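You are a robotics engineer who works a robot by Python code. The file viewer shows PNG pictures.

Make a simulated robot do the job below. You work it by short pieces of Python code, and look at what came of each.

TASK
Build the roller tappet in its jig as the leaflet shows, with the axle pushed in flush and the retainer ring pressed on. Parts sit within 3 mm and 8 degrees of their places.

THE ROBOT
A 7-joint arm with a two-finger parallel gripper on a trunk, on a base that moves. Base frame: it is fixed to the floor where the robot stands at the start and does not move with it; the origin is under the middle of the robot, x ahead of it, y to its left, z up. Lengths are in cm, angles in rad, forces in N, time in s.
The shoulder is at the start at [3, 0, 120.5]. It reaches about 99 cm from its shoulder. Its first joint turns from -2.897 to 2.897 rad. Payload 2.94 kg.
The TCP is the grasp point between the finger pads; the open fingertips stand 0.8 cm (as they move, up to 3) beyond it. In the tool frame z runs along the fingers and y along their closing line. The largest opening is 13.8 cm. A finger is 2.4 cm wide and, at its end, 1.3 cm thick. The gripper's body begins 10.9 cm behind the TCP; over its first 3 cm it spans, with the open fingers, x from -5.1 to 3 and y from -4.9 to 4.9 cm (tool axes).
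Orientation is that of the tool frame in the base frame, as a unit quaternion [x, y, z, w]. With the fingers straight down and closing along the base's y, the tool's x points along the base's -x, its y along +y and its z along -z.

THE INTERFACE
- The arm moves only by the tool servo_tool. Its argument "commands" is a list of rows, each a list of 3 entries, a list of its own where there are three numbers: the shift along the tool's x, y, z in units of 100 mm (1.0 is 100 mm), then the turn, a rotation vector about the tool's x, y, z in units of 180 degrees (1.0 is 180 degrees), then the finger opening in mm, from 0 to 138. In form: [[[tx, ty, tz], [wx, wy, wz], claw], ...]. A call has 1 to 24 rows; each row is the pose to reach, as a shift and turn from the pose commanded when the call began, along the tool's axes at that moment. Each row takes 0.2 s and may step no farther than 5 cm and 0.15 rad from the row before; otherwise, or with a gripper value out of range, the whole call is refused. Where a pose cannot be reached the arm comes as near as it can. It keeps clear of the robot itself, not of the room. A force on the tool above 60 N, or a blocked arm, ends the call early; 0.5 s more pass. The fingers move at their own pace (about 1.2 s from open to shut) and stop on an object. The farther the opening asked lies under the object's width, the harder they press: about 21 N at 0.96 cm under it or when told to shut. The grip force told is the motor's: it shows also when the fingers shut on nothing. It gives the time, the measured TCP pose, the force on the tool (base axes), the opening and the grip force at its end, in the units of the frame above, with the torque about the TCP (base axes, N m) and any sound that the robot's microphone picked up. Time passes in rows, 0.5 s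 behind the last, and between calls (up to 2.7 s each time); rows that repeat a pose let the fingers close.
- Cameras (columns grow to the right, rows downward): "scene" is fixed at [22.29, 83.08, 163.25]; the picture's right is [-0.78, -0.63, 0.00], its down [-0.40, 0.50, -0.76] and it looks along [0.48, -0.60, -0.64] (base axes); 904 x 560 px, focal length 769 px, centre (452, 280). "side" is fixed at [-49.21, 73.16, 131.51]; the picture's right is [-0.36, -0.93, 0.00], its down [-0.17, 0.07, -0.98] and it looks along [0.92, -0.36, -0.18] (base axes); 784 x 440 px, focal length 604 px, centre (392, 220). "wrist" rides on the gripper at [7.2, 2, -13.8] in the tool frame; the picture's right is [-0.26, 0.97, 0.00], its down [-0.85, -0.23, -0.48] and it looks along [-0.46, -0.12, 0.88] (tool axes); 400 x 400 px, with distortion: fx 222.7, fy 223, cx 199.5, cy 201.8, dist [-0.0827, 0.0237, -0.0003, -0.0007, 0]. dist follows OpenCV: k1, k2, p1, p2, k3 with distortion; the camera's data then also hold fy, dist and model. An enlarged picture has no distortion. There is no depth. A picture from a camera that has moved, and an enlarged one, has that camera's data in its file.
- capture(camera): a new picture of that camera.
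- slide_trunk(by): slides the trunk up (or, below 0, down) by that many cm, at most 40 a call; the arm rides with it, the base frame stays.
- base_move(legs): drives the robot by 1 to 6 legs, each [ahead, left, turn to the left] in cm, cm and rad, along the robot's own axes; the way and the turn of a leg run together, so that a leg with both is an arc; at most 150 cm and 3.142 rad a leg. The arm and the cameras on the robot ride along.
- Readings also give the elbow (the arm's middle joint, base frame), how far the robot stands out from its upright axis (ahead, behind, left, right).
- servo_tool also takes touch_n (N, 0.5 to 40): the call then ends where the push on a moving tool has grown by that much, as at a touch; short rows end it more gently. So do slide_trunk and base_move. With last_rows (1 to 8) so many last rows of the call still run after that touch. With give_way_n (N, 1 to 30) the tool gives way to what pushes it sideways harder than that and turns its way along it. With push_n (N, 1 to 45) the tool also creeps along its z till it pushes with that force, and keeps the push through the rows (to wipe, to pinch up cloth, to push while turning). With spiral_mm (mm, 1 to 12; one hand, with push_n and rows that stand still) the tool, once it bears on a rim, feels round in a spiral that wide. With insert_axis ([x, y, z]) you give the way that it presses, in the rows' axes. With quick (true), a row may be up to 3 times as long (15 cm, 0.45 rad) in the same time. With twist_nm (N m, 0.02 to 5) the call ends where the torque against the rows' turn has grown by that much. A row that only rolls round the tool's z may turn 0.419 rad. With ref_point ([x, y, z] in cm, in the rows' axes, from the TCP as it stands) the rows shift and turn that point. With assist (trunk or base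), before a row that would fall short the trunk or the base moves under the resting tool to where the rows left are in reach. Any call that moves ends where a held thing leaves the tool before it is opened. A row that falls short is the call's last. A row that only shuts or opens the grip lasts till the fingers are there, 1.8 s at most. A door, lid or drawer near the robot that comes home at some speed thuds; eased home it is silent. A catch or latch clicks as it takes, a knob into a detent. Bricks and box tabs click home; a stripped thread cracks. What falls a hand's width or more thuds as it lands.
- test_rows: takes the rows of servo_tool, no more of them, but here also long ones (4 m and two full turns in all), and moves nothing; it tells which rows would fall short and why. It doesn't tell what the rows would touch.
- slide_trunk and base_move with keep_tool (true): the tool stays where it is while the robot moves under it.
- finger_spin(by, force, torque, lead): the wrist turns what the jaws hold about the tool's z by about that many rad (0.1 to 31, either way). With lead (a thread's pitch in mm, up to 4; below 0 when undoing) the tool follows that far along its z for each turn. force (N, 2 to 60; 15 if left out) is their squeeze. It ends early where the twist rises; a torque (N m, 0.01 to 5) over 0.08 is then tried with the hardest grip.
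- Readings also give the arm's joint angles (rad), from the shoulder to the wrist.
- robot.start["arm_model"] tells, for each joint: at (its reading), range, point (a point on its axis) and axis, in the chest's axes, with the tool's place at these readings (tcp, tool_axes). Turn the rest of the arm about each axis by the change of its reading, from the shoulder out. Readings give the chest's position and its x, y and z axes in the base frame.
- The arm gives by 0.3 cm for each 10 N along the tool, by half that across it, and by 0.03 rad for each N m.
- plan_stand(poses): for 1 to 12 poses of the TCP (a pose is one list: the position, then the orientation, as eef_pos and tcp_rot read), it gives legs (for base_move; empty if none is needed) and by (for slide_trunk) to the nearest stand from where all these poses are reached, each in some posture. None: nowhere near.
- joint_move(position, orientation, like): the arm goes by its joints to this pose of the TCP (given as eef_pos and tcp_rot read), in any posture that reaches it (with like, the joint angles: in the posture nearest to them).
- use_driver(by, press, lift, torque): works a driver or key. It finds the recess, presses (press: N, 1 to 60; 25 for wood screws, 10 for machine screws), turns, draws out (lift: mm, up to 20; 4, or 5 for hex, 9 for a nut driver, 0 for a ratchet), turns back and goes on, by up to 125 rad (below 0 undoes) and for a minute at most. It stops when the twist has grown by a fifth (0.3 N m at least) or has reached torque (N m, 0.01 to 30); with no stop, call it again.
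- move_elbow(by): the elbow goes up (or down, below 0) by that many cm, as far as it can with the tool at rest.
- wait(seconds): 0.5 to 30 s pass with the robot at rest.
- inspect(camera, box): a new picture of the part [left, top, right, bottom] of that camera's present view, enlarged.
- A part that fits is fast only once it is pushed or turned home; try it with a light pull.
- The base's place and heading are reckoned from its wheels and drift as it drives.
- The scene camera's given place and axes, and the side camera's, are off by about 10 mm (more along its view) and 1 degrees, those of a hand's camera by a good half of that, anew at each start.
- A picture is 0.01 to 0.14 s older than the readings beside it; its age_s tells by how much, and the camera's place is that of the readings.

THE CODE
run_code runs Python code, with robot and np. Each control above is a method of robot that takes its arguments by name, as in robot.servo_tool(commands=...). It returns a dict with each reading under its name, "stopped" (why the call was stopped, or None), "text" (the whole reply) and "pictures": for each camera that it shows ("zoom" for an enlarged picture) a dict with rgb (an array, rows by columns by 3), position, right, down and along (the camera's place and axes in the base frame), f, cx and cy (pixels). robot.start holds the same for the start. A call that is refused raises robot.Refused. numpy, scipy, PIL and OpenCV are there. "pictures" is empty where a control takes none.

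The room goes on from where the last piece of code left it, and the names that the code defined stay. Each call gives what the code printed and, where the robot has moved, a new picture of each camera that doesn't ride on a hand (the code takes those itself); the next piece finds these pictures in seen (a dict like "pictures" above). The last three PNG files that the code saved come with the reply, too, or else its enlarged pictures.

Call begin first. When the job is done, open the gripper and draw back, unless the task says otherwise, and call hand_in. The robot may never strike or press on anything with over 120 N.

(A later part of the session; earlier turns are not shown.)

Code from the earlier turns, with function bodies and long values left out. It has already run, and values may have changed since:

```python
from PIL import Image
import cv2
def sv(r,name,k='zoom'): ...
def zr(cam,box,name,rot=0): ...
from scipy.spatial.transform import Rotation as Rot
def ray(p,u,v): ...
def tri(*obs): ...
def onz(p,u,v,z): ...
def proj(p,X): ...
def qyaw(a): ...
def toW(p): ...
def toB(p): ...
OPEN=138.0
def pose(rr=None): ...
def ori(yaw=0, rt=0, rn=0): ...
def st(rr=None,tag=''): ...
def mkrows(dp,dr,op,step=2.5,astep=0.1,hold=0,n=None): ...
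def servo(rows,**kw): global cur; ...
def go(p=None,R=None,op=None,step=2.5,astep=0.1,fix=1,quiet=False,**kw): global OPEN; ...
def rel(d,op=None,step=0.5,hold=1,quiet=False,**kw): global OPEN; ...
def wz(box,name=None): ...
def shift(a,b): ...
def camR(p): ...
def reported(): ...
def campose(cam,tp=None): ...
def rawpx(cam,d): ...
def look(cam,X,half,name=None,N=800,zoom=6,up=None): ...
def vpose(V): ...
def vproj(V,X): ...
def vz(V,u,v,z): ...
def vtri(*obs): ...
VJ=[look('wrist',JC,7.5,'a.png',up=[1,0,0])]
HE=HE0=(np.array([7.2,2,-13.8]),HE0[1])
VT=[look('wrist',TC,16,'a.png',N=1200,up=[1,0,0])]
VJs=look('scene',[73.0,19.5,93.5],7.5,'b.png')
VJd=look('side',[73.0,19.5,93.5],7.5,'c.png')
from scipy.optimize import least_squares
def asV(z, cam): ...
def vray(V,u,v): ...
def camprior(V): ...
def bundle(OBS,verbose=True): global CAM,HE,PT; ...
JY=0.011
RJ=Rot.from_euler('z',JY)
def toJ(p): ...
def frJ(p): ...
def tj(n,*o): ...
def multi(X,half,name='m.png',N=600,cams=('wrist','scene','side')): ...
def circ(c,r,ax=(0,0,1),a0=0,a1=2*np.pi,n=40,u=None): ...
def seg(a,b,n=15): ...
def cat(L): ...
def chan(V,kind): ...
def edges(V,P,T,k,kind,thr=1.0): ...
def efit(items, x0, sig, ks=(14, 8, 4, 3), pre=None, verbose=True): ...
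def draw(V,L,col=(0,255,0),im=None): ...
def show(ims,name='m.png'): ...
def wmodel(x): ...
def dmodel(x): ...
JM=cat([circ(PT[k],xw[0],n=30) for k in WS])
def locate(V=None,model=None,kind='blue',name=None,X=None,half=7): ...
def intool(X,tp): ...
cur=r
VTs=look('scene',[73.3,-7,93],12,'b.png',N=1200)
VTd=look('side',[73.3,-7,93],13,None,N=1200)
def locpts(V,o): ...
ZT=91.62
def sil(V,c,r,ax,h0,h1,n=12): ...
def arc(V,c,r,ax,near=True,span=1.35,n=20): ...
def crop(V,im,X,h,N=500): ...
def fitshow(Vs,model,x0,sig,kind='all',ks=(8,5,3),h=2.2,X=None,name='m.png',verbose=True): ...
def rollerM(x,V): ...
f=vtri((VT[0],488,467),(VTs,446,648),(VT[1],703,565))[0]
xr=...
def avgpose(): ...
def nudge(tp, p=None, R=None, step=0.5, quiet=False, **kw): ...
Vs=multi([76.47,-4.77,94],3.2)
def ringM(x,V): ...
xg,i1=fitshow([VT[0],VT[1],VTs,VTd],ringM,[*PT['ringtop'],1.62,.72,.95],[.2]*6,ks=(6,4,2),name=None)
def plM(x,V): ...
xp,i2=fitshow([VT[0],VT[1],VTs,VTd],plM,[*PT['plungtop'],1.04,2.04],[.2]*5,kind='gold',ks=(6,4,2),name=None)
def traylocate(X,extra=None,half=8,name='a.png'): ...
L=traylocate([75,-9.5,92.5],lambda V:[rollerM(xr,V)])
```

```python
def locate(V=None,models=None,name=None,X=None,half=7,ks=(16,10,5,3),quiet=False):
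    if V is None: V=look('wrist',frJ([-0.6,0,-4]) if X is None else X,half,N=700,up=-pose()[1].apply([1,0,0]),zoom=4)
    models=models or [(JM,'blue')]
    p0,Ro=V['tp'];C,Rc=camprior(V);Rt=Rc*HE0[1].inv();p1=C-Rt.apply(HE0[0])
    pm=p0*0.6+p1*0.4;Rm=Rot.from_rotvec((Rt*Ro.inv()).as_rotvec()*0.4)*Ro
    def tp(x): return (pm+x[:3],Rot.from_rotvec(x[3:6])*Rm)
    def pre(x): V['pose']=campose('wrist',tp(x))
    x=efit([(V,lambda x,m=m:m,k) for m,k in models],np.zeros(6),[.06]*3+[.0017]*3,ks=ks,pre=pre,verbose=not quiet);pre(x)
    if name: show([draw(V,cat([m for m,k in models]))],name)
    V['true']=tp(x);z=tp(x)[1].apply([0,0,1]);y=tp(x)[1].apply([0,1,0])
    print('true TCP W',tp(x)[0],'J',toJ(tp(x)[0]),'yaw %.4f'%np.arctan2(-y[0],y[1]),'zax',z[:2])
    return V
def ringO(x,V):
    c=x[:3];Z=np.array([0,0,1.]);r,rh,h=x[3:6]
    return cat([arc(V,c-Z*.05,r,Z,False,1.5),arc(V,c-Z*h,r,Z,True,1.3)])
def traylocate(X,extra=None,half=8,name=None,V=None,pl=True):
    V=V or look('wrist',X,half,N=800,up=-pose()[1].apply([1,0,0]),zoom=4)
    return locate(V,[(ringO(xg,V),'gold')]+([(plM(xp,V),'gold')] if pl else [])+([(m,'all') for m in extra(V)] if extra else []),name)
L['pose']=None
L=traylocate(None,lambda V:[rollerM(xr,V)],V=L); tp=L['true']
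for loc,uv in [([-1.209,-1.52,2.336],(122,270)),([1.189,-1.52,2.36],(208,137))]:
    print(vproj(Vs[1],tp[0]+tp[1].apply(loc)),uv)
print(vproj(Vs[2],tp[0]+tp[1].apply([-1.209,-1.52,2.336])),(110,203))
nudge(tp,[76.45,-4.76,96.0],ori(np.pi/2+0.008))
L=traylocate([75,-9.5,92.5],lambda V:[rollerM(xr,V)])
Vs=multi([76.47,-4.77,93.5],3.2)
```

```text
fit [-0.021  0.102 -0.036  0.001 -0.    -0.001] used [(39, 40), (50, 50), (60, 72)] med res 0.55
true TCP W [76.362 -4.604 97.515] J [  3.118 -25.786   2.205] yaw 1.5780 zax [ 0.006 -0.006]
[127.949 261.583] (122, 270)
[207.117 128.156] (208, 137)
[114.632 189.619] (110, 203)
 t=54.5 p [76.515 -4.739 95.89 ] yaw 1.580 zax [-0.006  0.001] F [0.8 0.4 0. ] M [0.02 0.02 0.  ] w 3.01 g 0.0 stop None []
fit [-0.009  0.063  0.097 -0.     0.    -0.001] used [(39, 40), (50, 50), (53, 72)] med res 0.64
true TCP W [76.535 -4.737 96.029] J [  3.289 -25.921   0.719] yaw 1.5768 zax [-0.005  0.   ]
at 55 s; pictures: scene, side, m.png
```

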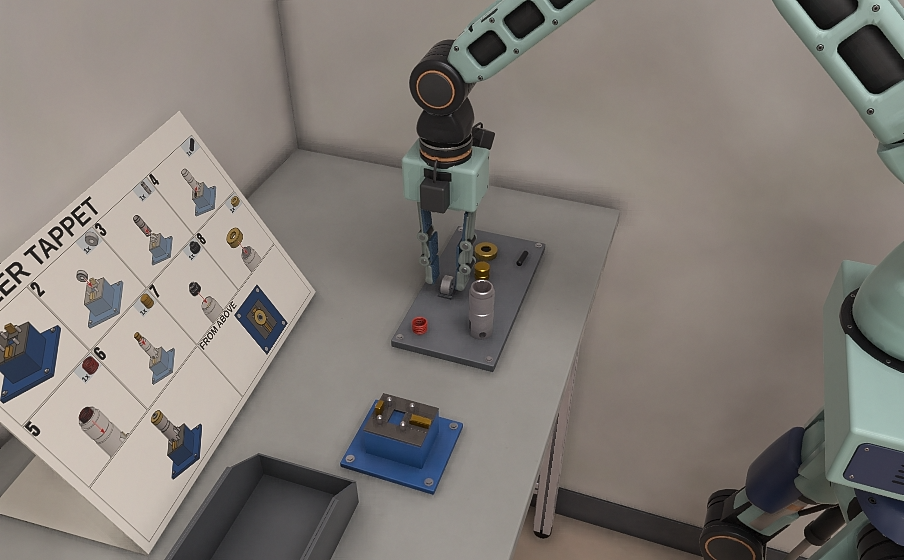

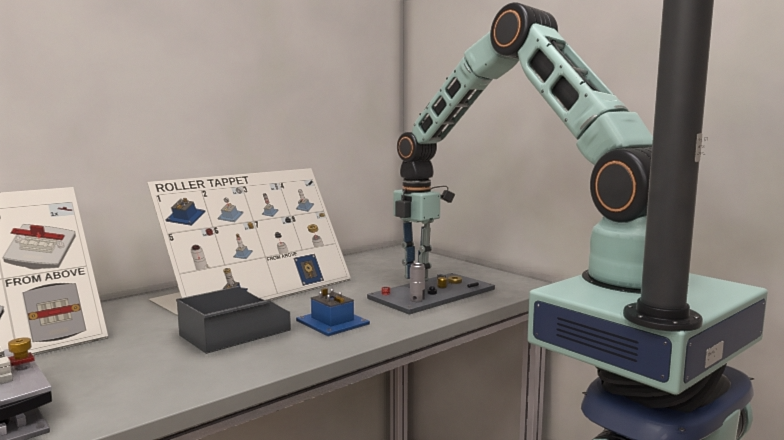

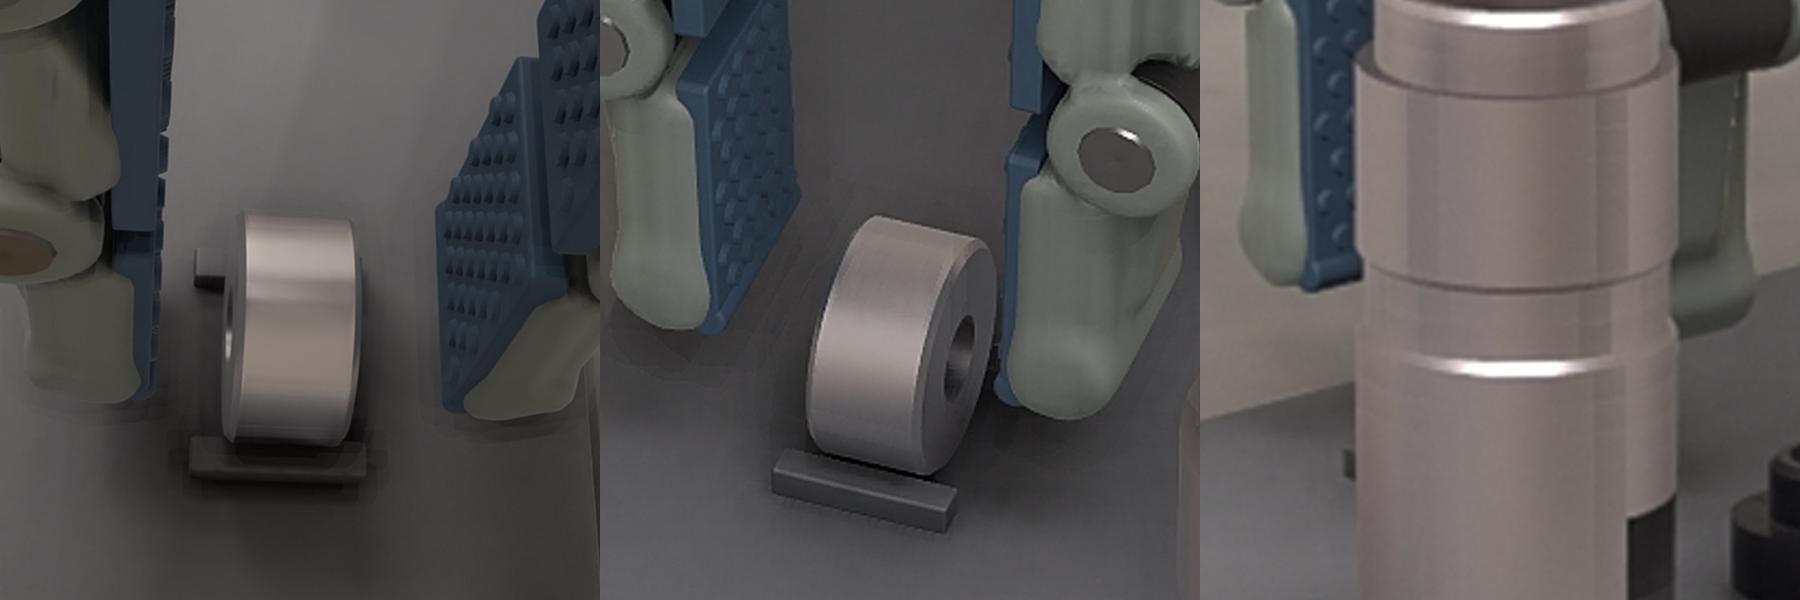

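```python
nudge(L['true'],[76.46,-4.76,96.0],None)
def grip(op,n=6,via=None):
    global OPEN
    o0=OPEN if via is None else via; OPEN=op
    servo([[[0,0,0],[0,0,0],float(o0+(op-o0)*(i+1)/n)] for i in range(n)]+[[[0,0,0],[0,0,0],float(op)]]*3); st(tag='grip')
grip(16,3); grip(3,4)
rel([0,0,1.2],step=0.3)
Vs=multi([76.47,-4.77,94.3],3.0)
```

```text
t=55.0 p [76.337 -4.794 96.01 ] yaw 1.581 zax [-0.006  0.001] F [ 0.3  0.4 -0.1] M [-0.01  0.    0.01] w 3.01 g 0.0 stop None []
grip t=57.0 p [76.337 -4.794 96.02 ] yaw 1.581 zax [-0.004 -0.001] F [ 1.  -0.   1.2] M [-0.    0.02  0.01] w 1.58 g 0.0 stop None []
grip t=59.0 p [76.35  -4.788 96.02 ] yaw 1.581 zax [-0.004 -0.001] F [-0.1 -0.1 -0.4] M [ 0.02  0.02 -0.02] w 1.3 g 20.5 stop None []
 t=60.3 p [76.422 -4.823 97.1  ] yaw 1.581 zax [-0.004 -0.001] F [-0.5  0.3  0.4] M [-0.03 -0.02 -0.01] w 1.3 g 21.0 stop None []
at 60 s; pictures: scene, side, m.png
```

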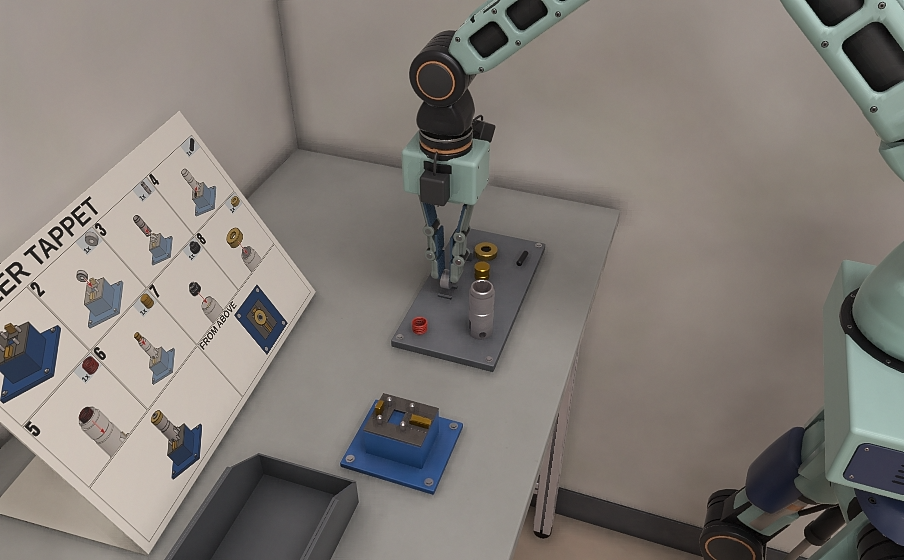

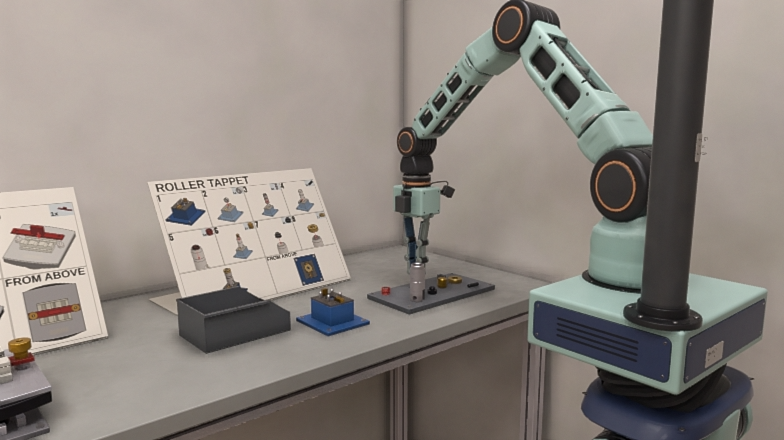

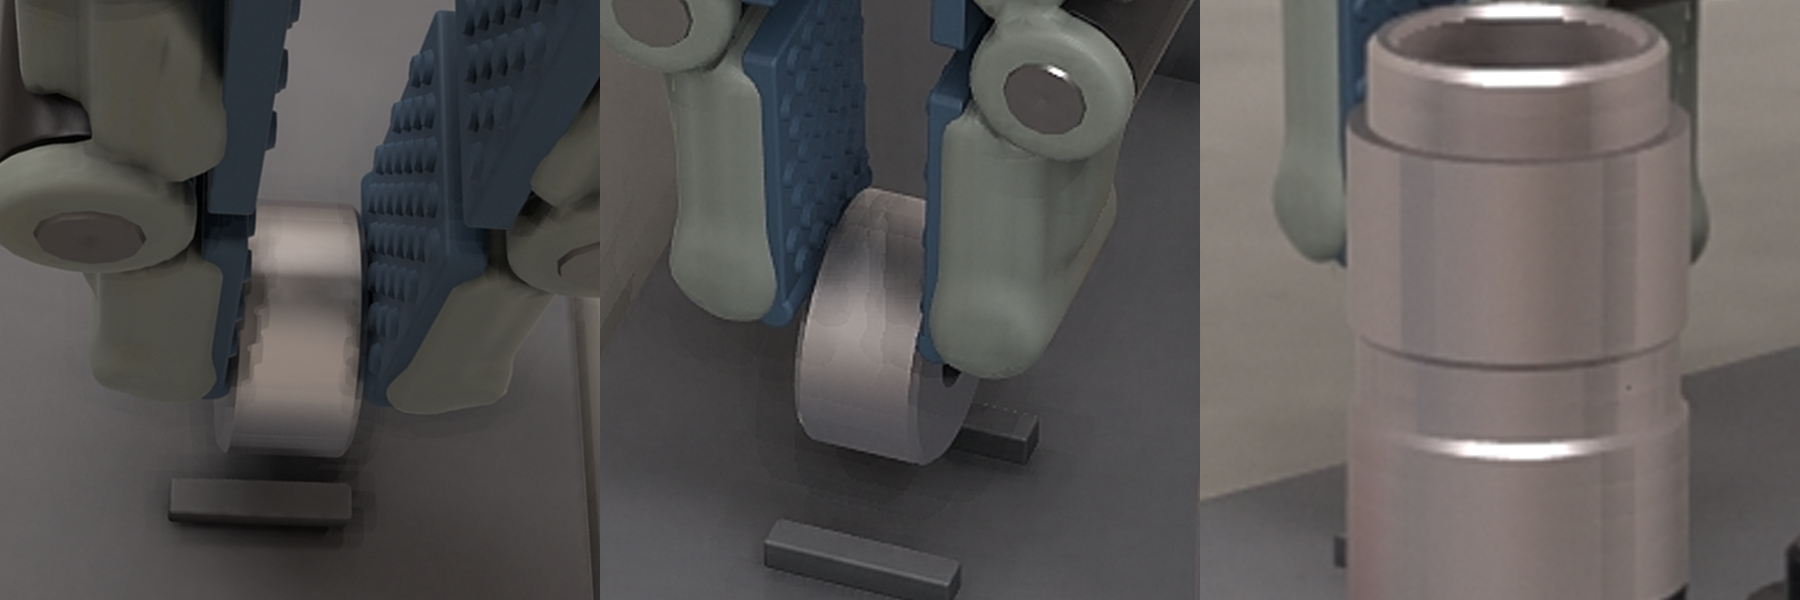

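```python
go([76.45,-4.76,106],step=1.5,fix=0)
go(frJ([0,0,10.5]),ori(np.pi/2+JY),step=2,fix=0)
go(frJ([0,0,6.6]),ori(np.pi/2+JY),step=1.2,fix=0)
L=locate(); tp=L['true']
Vs=multi(frJ([0,0,2.6]),3.2,None); Vs[0]['pose']=L['pose']
c0=tp[0]+tp[1].apply([0,0,3.12])
def rollerH(x,V):
    c=x[:3];ax=np.array([np.cos(x[3]),np.sin(x[3]),np.sin(x[4])]);ax/=np.linalg.norm(ax);r,w,rb=1.293,.65,.475;C=vpose(V)[0];s=np.sign((C-c)@ax)
    L=[sil(V,c,r,ax,-w*.7,w*.7,8)]
    if V['cam']=='side': L+=[circ(c+s*ax*w,rb,ax,n=16,u=[0,0,-1],a0=-2,a1=2),circ(c+s*ax*(w-.04),r-.02,ax,n=16,u=[0,-.5,-1],a0=-.9,a1=.9)]
    if V['cam']=='scene': L+=[circ(c-s*ax*(w-.05),r,ax,n=14,u=[0,1,0],a0=-.5,a1=.5)]
    return cat(L)
x,_=fitshow(Vs,rollerH,[*c0,JY,0],[.1,.1,.1,.005,.005],ks=(10,6,3),h=3,X=frJ([0,0,2.6])); print('roller J',toJ(x[:3]),'in tool',intool(x[:3],tp))
```

```text
t=61.9 p [ 76.354  -4.715 106.13 ] yaw 1.581 zax [-0.004 -0.001] F [-0.  -0.3  0.6] M [ 0.03 -0.02  0.02] w 1.3 g 20.8 stop None []
 t=65.3 p [ 73.066  21.122 106.04 ] yaw 1.580 zax [-0.001  0.009] F [ 0.3 -0.4  0. ] M [-0.03 -0.02 -0.03] w 1.3 g 21.2 stop None []
 t=66.7 p [ 72.974  21.101 101.88 ] yaw 1.580 zax [ 0.003 -0.008] F [ 0.4 -0.1 -1.6] M [0.04 0.05 0.01] w 1.3 g 21.2 stop None []
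fit [ 0.059  0.009 -0.006 -0.    -0.    -0.   ] used [(100, 120)] med res 0.34
true TCP W [ 73.068  21.077 101.879] J [ 0.106 -0.07   6.569] yaw 1.5799 zax [ 0.005 -0.008]
fit [73.084 20.968 98.677  0.012  0.001] used [(15, 16), (24, 30), (42, 48)] med res 0.41
roller J [ 0.12  -0.179  3.367] in tool [ 0.083 -0.001  3.203]
at 67 s; pictures: scene, side, m.png
```

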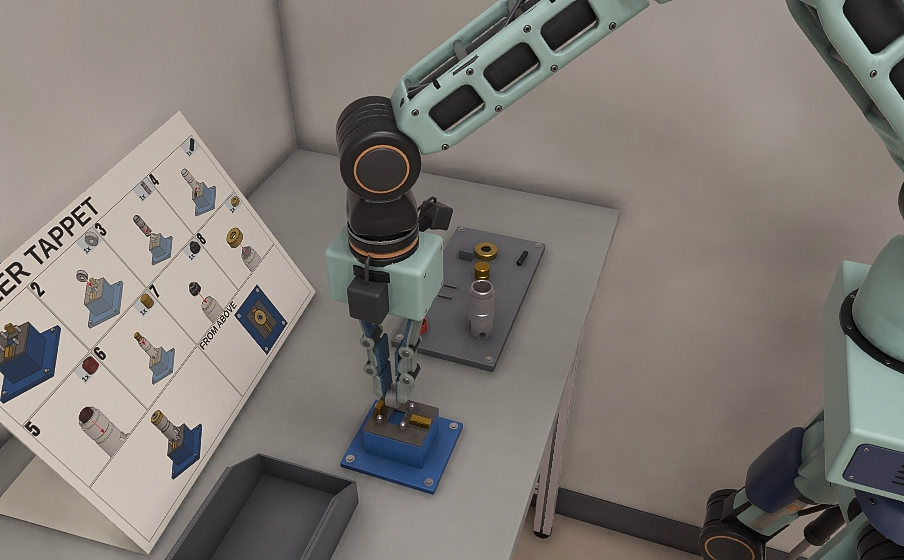

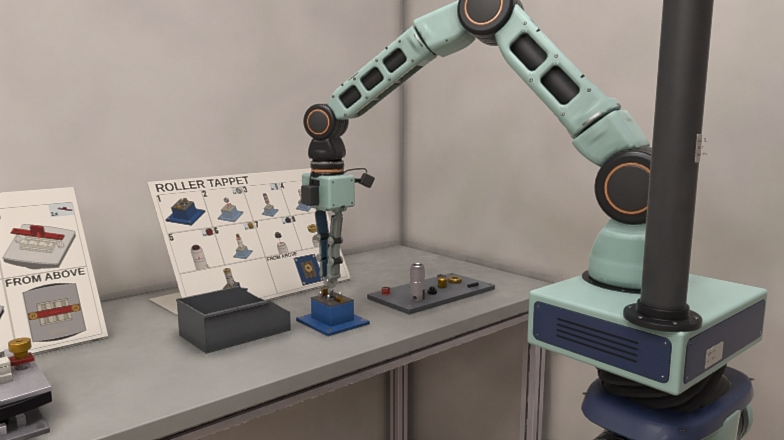

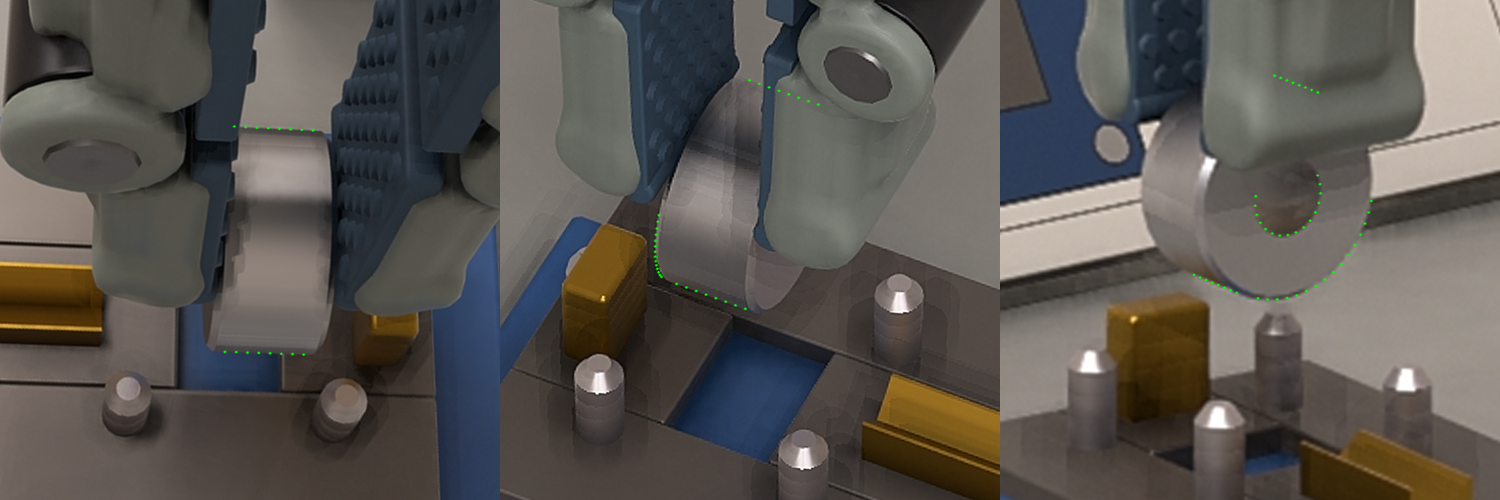

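```python
HELD=intool(x[:3],tp)
def place(tp,Xw,R,held=None,**kw):
    held=HELD if held is None else held
    nudge(tp,np.array(Xw)-R.apply(held),R,**kw)
def heldJ(tp): return toJ(tp[0]+tp[1].apply(HELD))
Rr=ori(np.pi/2+JY)
place(tp,frJ([0,0,1.5]),Rr,step=0.4)
for i in range(3):
    L=locate(quiet=True); tp=L['true']; h=heldJ(tp); print('roller',h)
    if np.abs(h[:2]).max()<0.025: break
    rel(RJ.apply([-h[0],-h[1],0]),quiet=True)
Vs=multi(frJ([0,0,1.2]),2.8)
```

```text
t=68.1 p [72.8  21.3  99.98] yaw 1.580 zax [0.003 0.002] F [-0.4  0.3 -1.3] M [0.01 0.01 0.  ] w 1.3 g 20.8 stop None []
true TCP W [72.898 21.252 99.921] J [-0.062  0.106  4.611] yaw 1.5796 zax [0.003 0.001]
roller [-0.051  0.026  1.408]
true TCP W [72.952 21.27  99.98 ] J [-0.009  0.124  4.67 ] yaw 1.5795 zax [0.004 0.001]
roller [0.004 0.044 1.467]
true TCP W [72.955 21.262 99.998] J [-0.005  0.116  4.688] yaw 1.5794 zax [0.004 0.001]
roller [0.008 0.037 1.485]
at 70 s; pictures: scene, side, m.png
```

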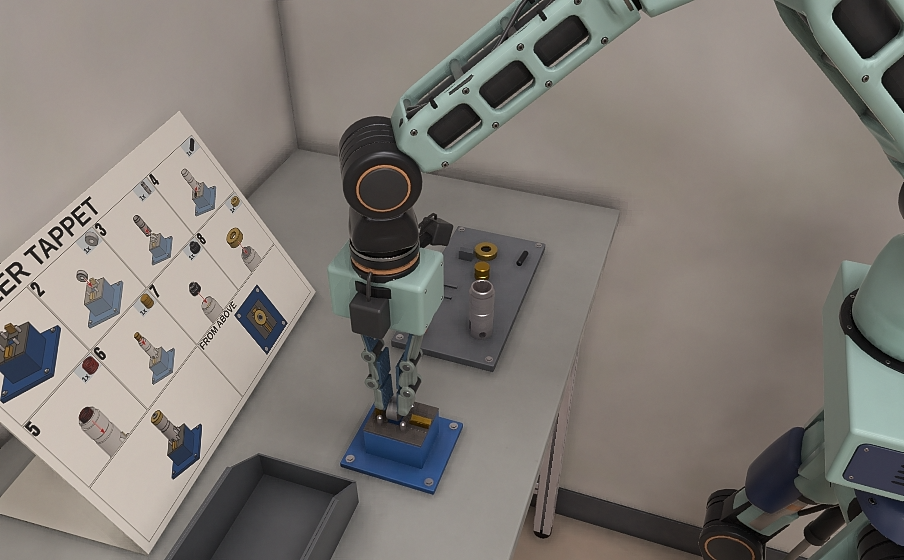

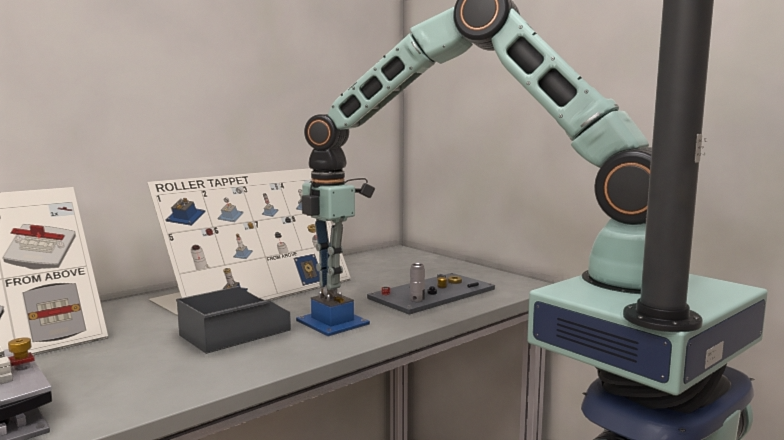

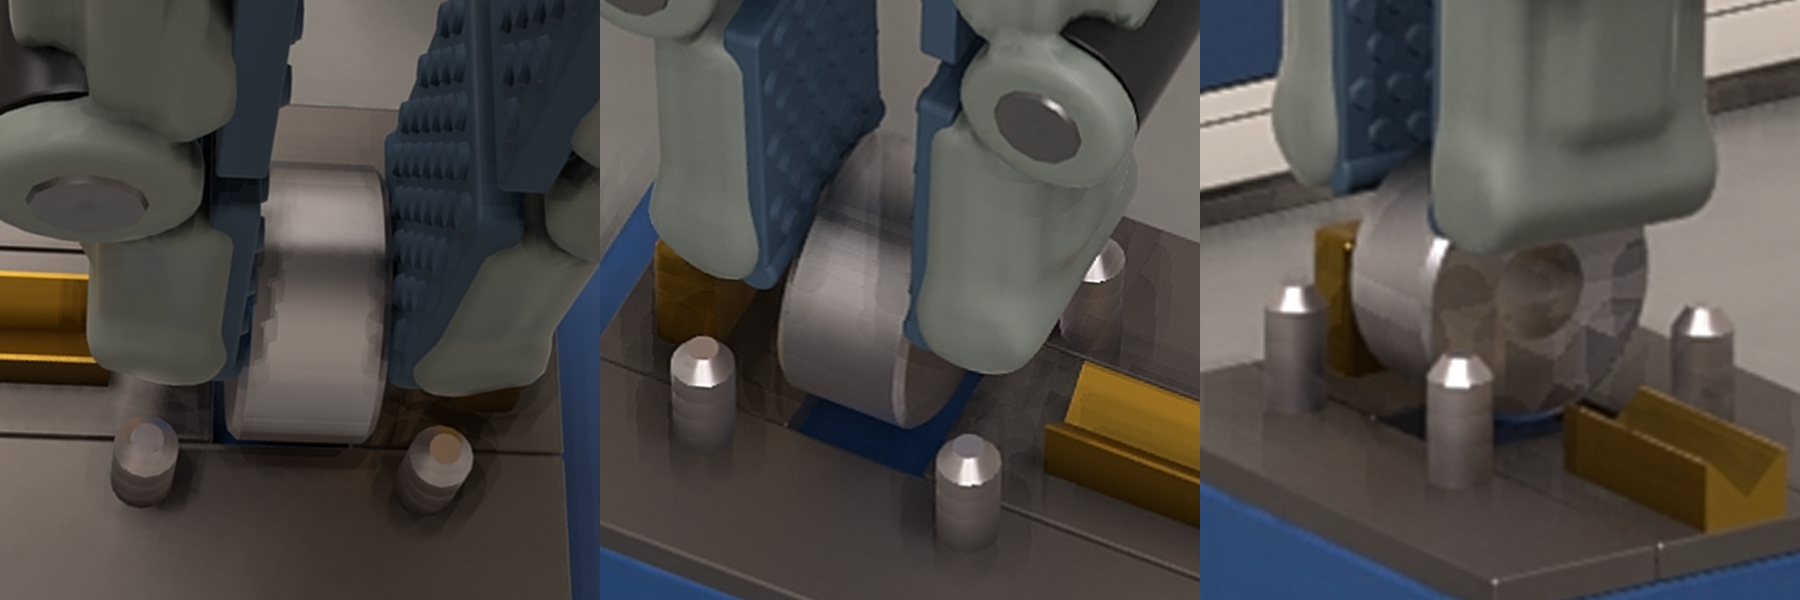

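```python
rel([0,0,-0.7],step=0.05,hold=0,touch_n=3)
L=locate(quiet=True); tp=L['true']; h=heldJ(tp); print('roller',h)
Vs=multi(frJ([0,0,1.0]),2.8)
```

```text
t=73.0 p [72.955 21.076 99.56 ] yaw 1.588 zax [-0.002  0.003] F [-0.8  1.3  1. ] M [0.01 0.02 0.  ] w 1.3 g 20.4 stop stopped in row 14: the force on the tool changed by as much as was asked; the commanded pose now lies on the row's line, as far along as the tool got []
true TCP W [72.988 21.142 99.475] J [ 0.026 -0.005  4.165] yaw 1.5885 zax [-0.001  0.002]
roller [ 0.024 -0.081  0.962]
at 73 s; pictures: scene, side, m.png
```

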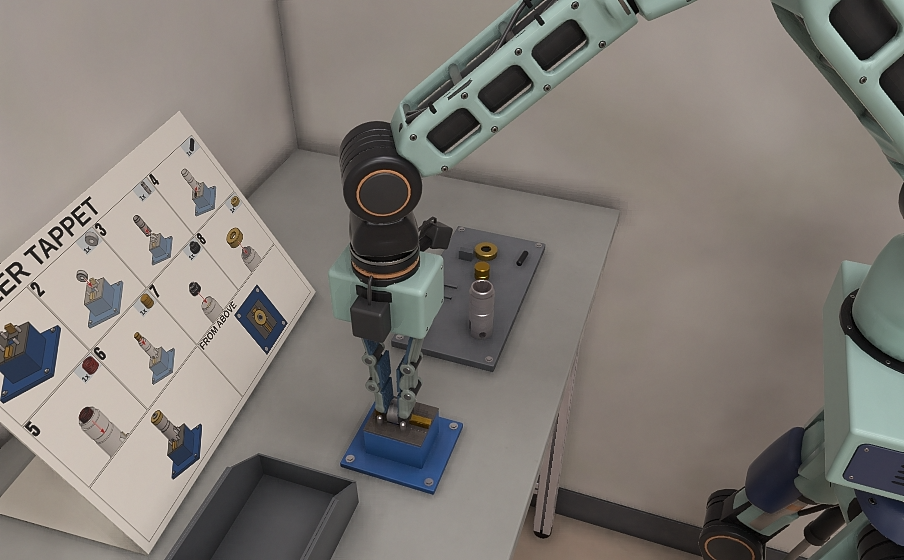

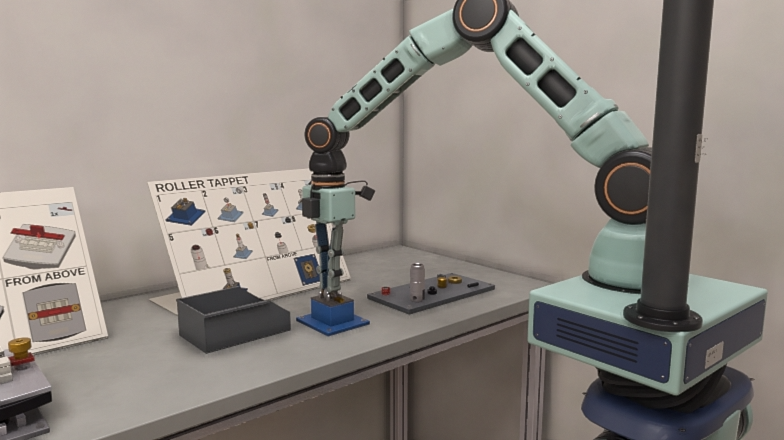

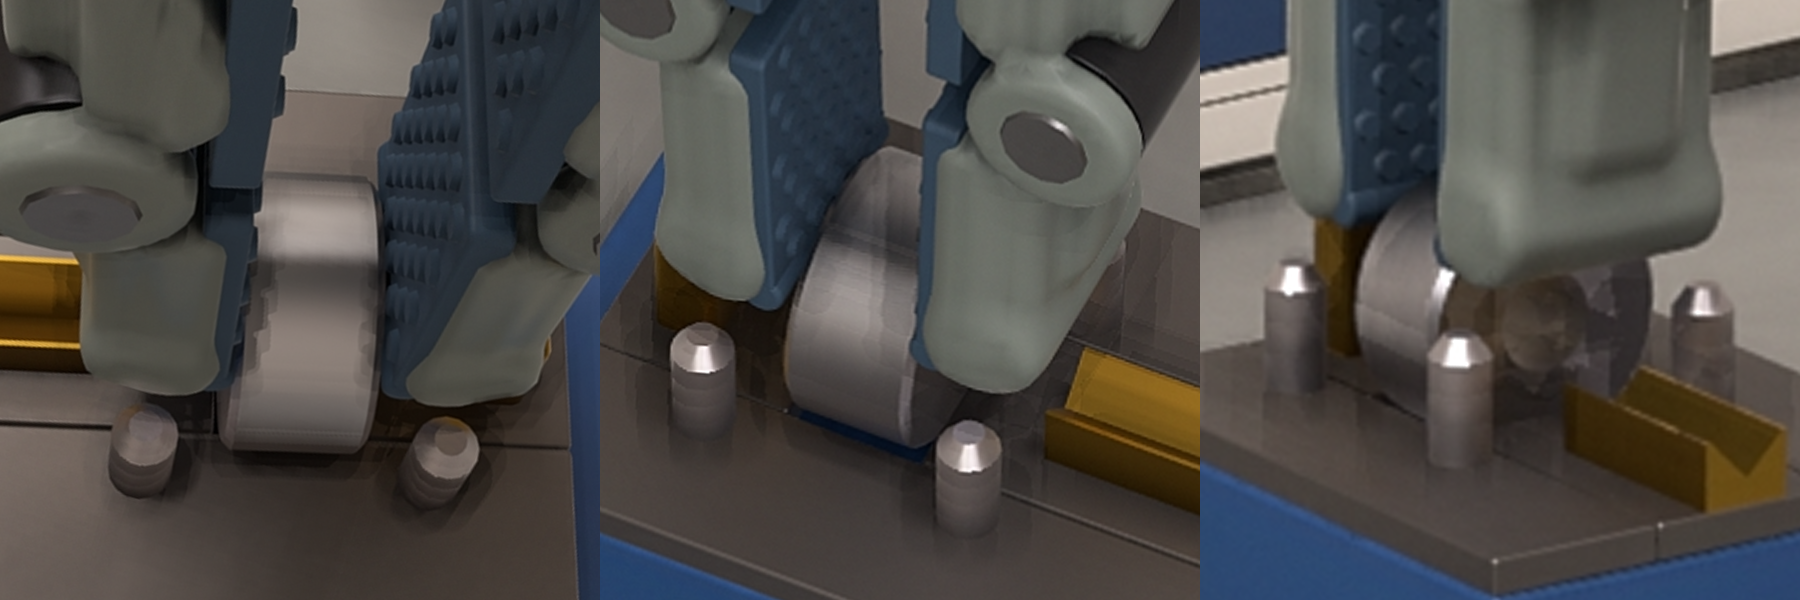

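```python
rel([-0.01,0.08,-0.04],step=0.05)
grip(20,6)
rel([0,0,2],step=0.4)
rel([0,0,3],step=1,op=60)
L=locate(quiet=True); tp=L['true']
Vs=multi(frJ([0,0,1.0]),2.8,None); Vs[0]['pose']=L['pose']
def rollerS(x,V):
    c=x[:3];ax=np.array([np.cos(x[3]),np.sin(x[3]),np.sin(x[4])]);ax/=np.linalg.norm(ax);r,w,rb=1.293,.65,.475;C=vpose(V)[0];s=np.sign((C-c)@ax)
    return cat([sil(V,c,r,ax,-w*.7,w*.7,8),arc(V,c-s*ax*(w-.05),r,ax,span=.9)]+([circ(c+s*ax*w,rb,ax,n=16)] if V['cam']!='wrist' else []))
x,_=fitshow(Vs,rollerS,[*frJ([0,0,.88]),JY,0],[.1,.1,.1,.02,.02],ks=(8,5,3),h=2.8,X=frJ([0,0,1])); print('roller J',toJ(x[:3]))
```

```text
t=73.7 p [72.959 21.149 99.49 ] yaw 1.588 zax [-0.002  0.003] F [-0.8 -1.1  0.1] M [-0.02  0.02 -0.04] w 1.3 g 20.6 stop None []
grip t=75.9 p [72.969 21.177 99.45 ] yaw 1.588 zax [-0.002  0.003] F [ 0.4  0.5 -0.6] M [-0.01 -0.01  0.01] w 1.98 g 0.2 stop None []
 t=77.5 p [ 72.995  21.285 101.4  ] yaw 1.588 zax [-0.002  0.003] F [-0.7  1.1  0.3] M [ 0.01 -0.01  0.01] w 1.98 g 0.0 stop None []
 t=78.6 p [ 72.88   21.166 104.39 ] yaw 1.588 zax [-0.002  0.003] F [-0.1 -0.8 -0.3] M [ 0.03  0.01 -0.01] w 5.95 g 0.0 stop None []
true TCP W [ 72.993  21.174 104.437] J [0.032 0.027 9.127] yaw 1.5887 zax [-0.001  0.002]
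fit [73.017 21.173 96.253  0.006 -0.013] used [(22, 36), (52, 52), (41, 52)] med res 0.41
roller J [0.056 0.026 0.943]
at 79 s; pictures: scene, side, m.png
```

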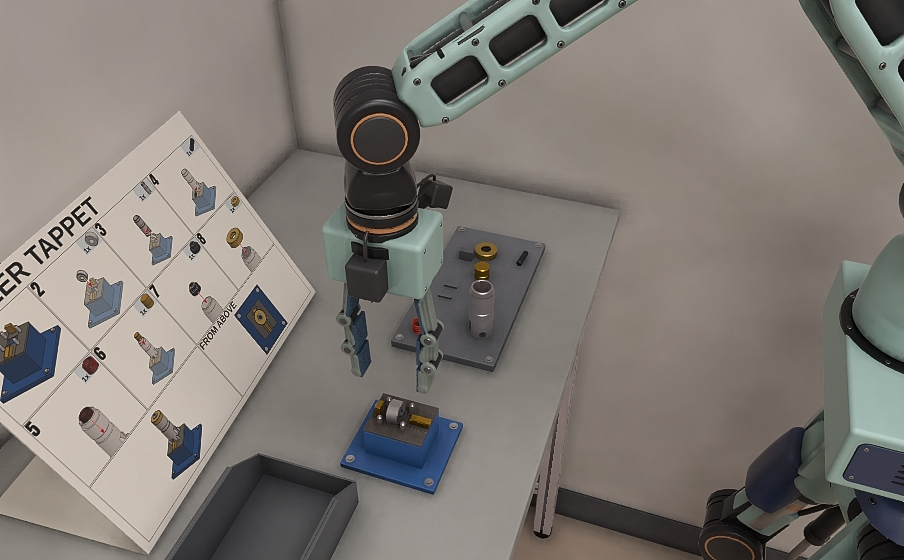

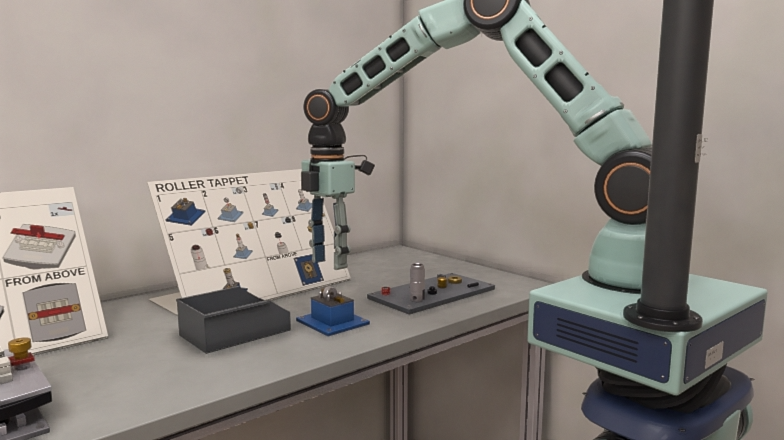

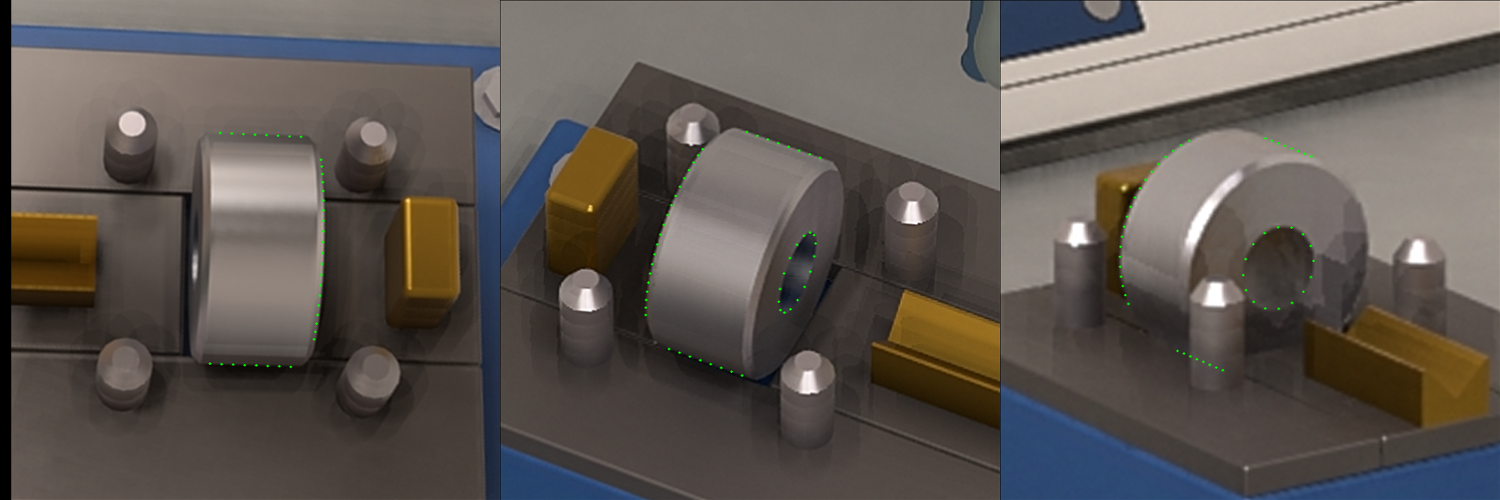

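```python
def floorM(x,V):
    C=toJ(vpose(V)[0]);L=[];a,b,z=x
    if C[0]<-1: L.append(seg(frJ([a,-.7,z]),frJ([a,.7,z]),10))
    if C[0]>1: L.append(seg(frJ([-a,-.7,z]),frJ([-a,.7,z]),10))
    if C[1]<-1: L.append(seg(frJ([-.4,b,z]),frJ([.4,b,z]),10))
    if C[1]>1: L.append(seg(frJ([-.4,-b,z]),frJ([.4,-b,z]),10))
    return cat(L)
fitshow([VJ[0],VJ[3],VJs,VJd],floorM,[.716,.965,-.36],[.005,.005,.2],'blue',ks=(6,3),h=1.6,X=frJ([0,0,0]),name='a.png')
BC=np.array([69.62,1.21,ZT])
go([69.6,3,108],ori(np.pi/2),op=100,fix=0)
go([69.6,1.2,106],ori(0.45),op=100,fix=0)
VB=multi(BC+[0,0,4],4.8,'b.png')
```

```text
fit [ 0.72   0.964 -0.215] used [(10, 10), (10, 10), (20, 20), (5, 20)] med res 1.35
 t=80.9 p [ 69.698   2.992 107.96 ] yaw 1.572 zax [0.004 0.005] F [ 0.2 -1.1  0.1] M [0.02 0.   0.  ] w 9.97 g 0.1 stop None []
 t=83.6 p [ 69.628   1.269 105.94 ] yaw 0.446 zax [-0.002 -0.   ] F [-0.1 -0.2  0.3] M [-0.02  0.01 -0.01] w 9.97 g 0.0 stop None []
at 84 s; pictures: scene, side, a.png, b.png
```

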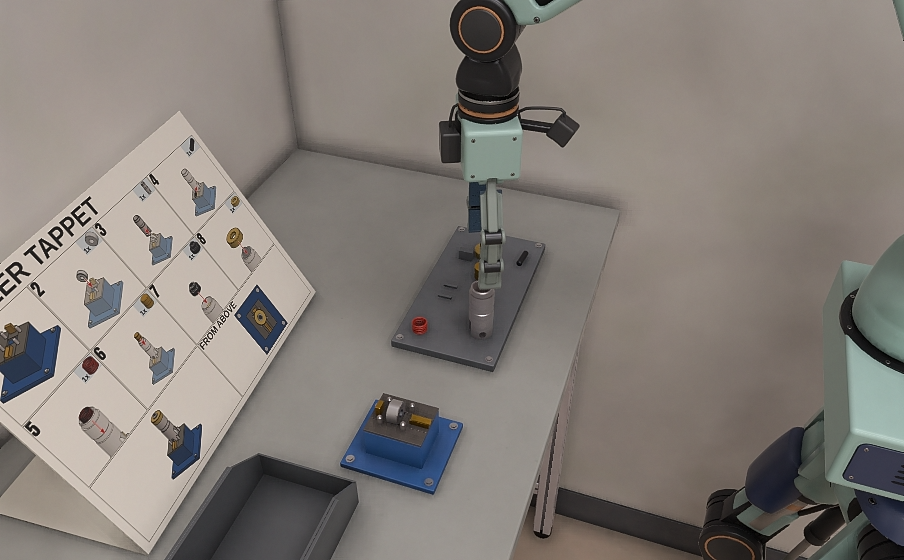

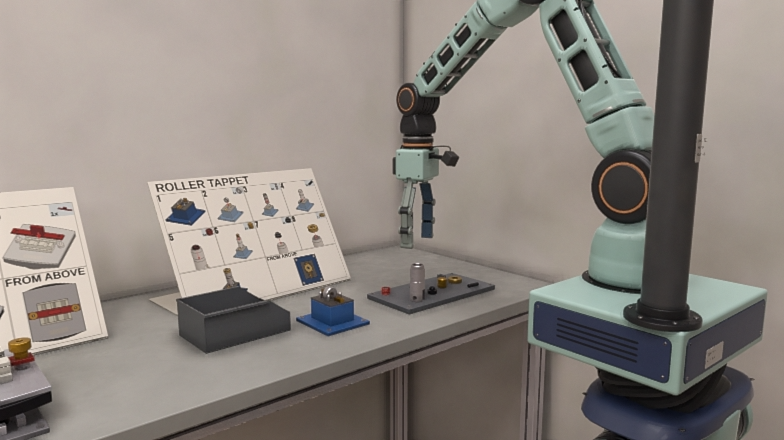

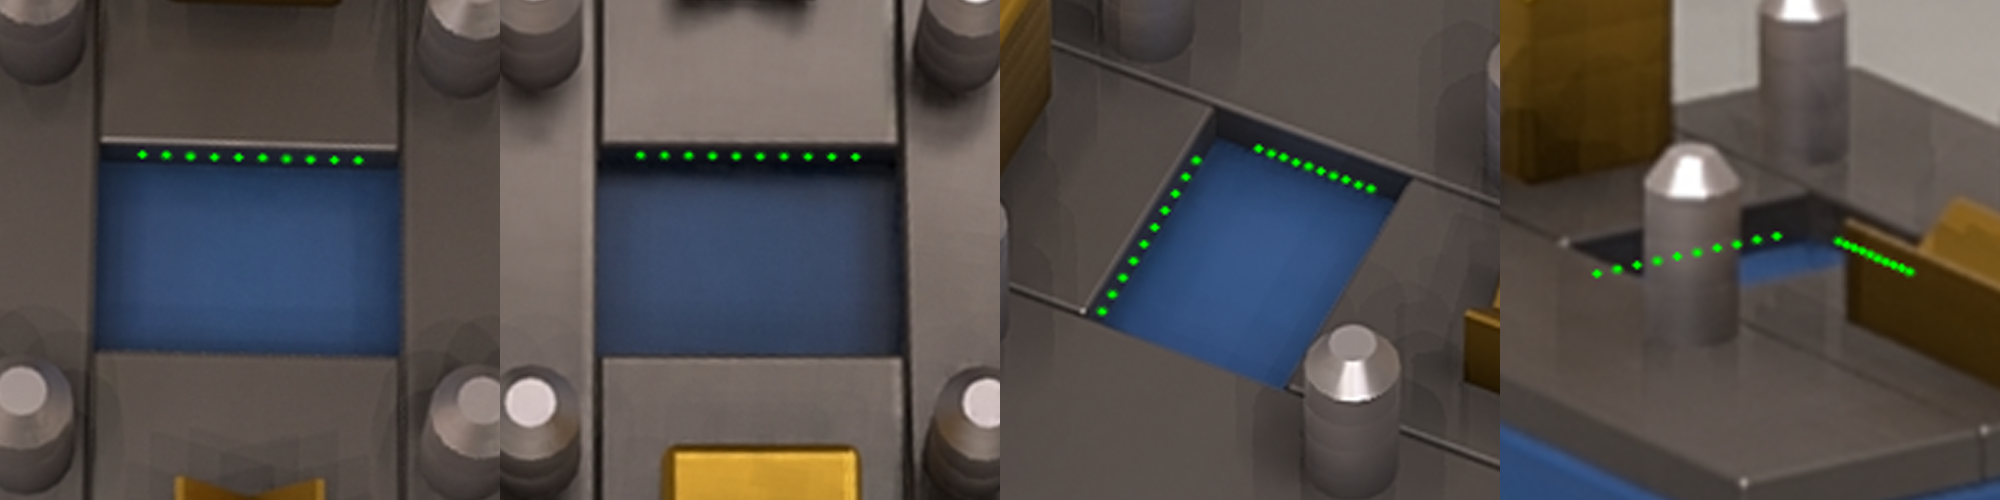

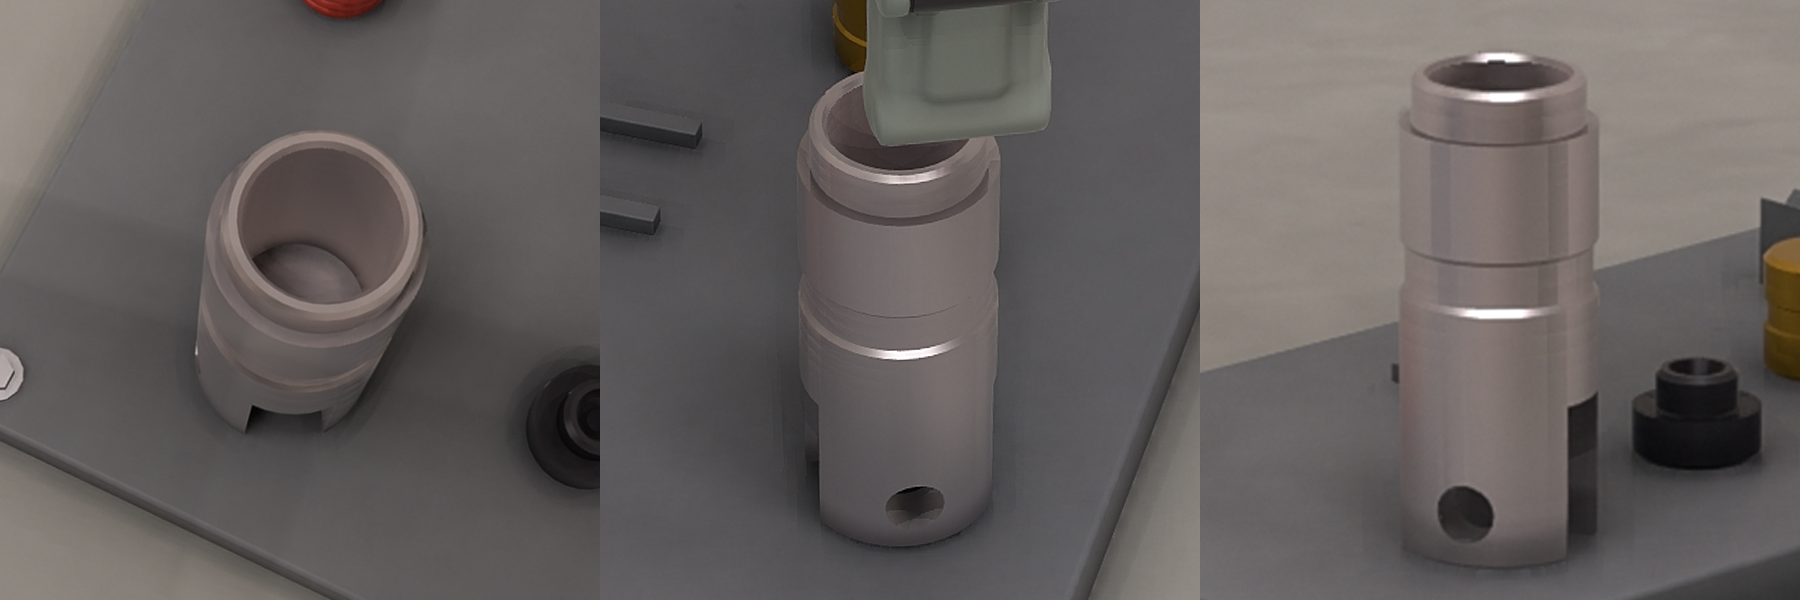

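```python
def fromP(P,closed=False):
    T=np.gradient(P,axis=0);return P,T/np.linalg.norm(T,axis=1,keepdims=True)
BD=np.array([1.58,1.39,7.70,.70,2.4,.46,.9,1.1])  # r, neck r, height, slot half, slot h, hole r, hole z, bore r
def bodyM(x,V,top=True,low=0.15,hi=6.7):
    c=x[:3];R=Rot.from_rotvec([x[4],x[5],0])*Rot.from_euler('z',x[3]);r,rn,H,sw,sh,rh,hz,rb=x[6:14] if len(x)>6 else BD
    A=R.apply([0,0,1]);Cl=R.inv().apply(vpose(V)[0]-c);vd=Cl[:2]/np.linalg.norm(Cl[:2]);L=[]
    loc=lambda PT_:(c+R.apply(PT_[0]),R.apply(PT_[1]))
    L+=[sil(V,c,r,A,2.5,3.8,6)]
    if hi>5: L+=[sil(V,c,r,A,5.0,hi,7)]
    yy=np.sqrt(r*r-sw*sw)
    for sx in (1,-1):
        for sy in (1,-1):
            if np.array([sx*sw,sy*yy])@vd/r>0.25: L.append(loc(seg([sx*sw,sy*yy,low],[sx*sw,sy*yy,sh-.15],10)))
        if sx*vd[0]>0.55:
            a=np.linspace(0,2*np.pi,24,endpoint=False);y=rh*np.cos(a);L.append(loc(fromP(np.stack([sx*np.sqrt(r*r-y*y),y,hz+rh*np.sin(a)],1))))
    for sy in (1,-1):
        if sy*vd[1]>0.45:
            xx=np.linspace(-.5,.5,7);L.append(loc(fromP(np.stack([xx,sy*np.sqrt(r*r-xx*xx),xx*0+sh],1))))
    if top: L+=[arc(V,c+A*(H-.1),rn,A,False,1.3,14)]
    if top and V['cam']=='side': L+=[sil(V,c,rn,A,H-.65,H-.2,3)]
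    return cat(L)
TM=cat([circ(PT[k],0.51,n=30) for k in ('tFL','tNL')])
L=look('wrist',[73,3,92],8,N=800,up=[1,0,0],zoom=4); L=locate(L,[(TM,'all')],None); VB[0]['pose']=L['pose']
x0=np.r_[69.62,1.21,91.61,0.46-np.pi/2,0,0,BD]
xb,_=fitshow([VB[0],VB[1],VB[2],VT[1]],bodyM,x0,[.1,.1,.005,.05,.0005,.0005]+[.1]*8,ks=(7,4,3),h=4.8,X=BC+[0,0,4])
```

```text
fit [-0.026  0.058  0.085  0.001 -0.    -0.   ] used [(60, 60)] med res 0.48
true TCP W [ 69.592   1.27  106.048] J [ -3.588 -19.838  10.738] yaw 0.4451 zax [-0.002 -0.   ]
fit [69.639  1.22  91.61  -1.099 -0.     0.     1.593  1.404  7.675  0.712  2.543  0.475  0.886  1.1  ] used [(66, 67), (68, 84), (70, 80), (74, 84)] med res 0.57
at 84 s; pictures: m.png
```

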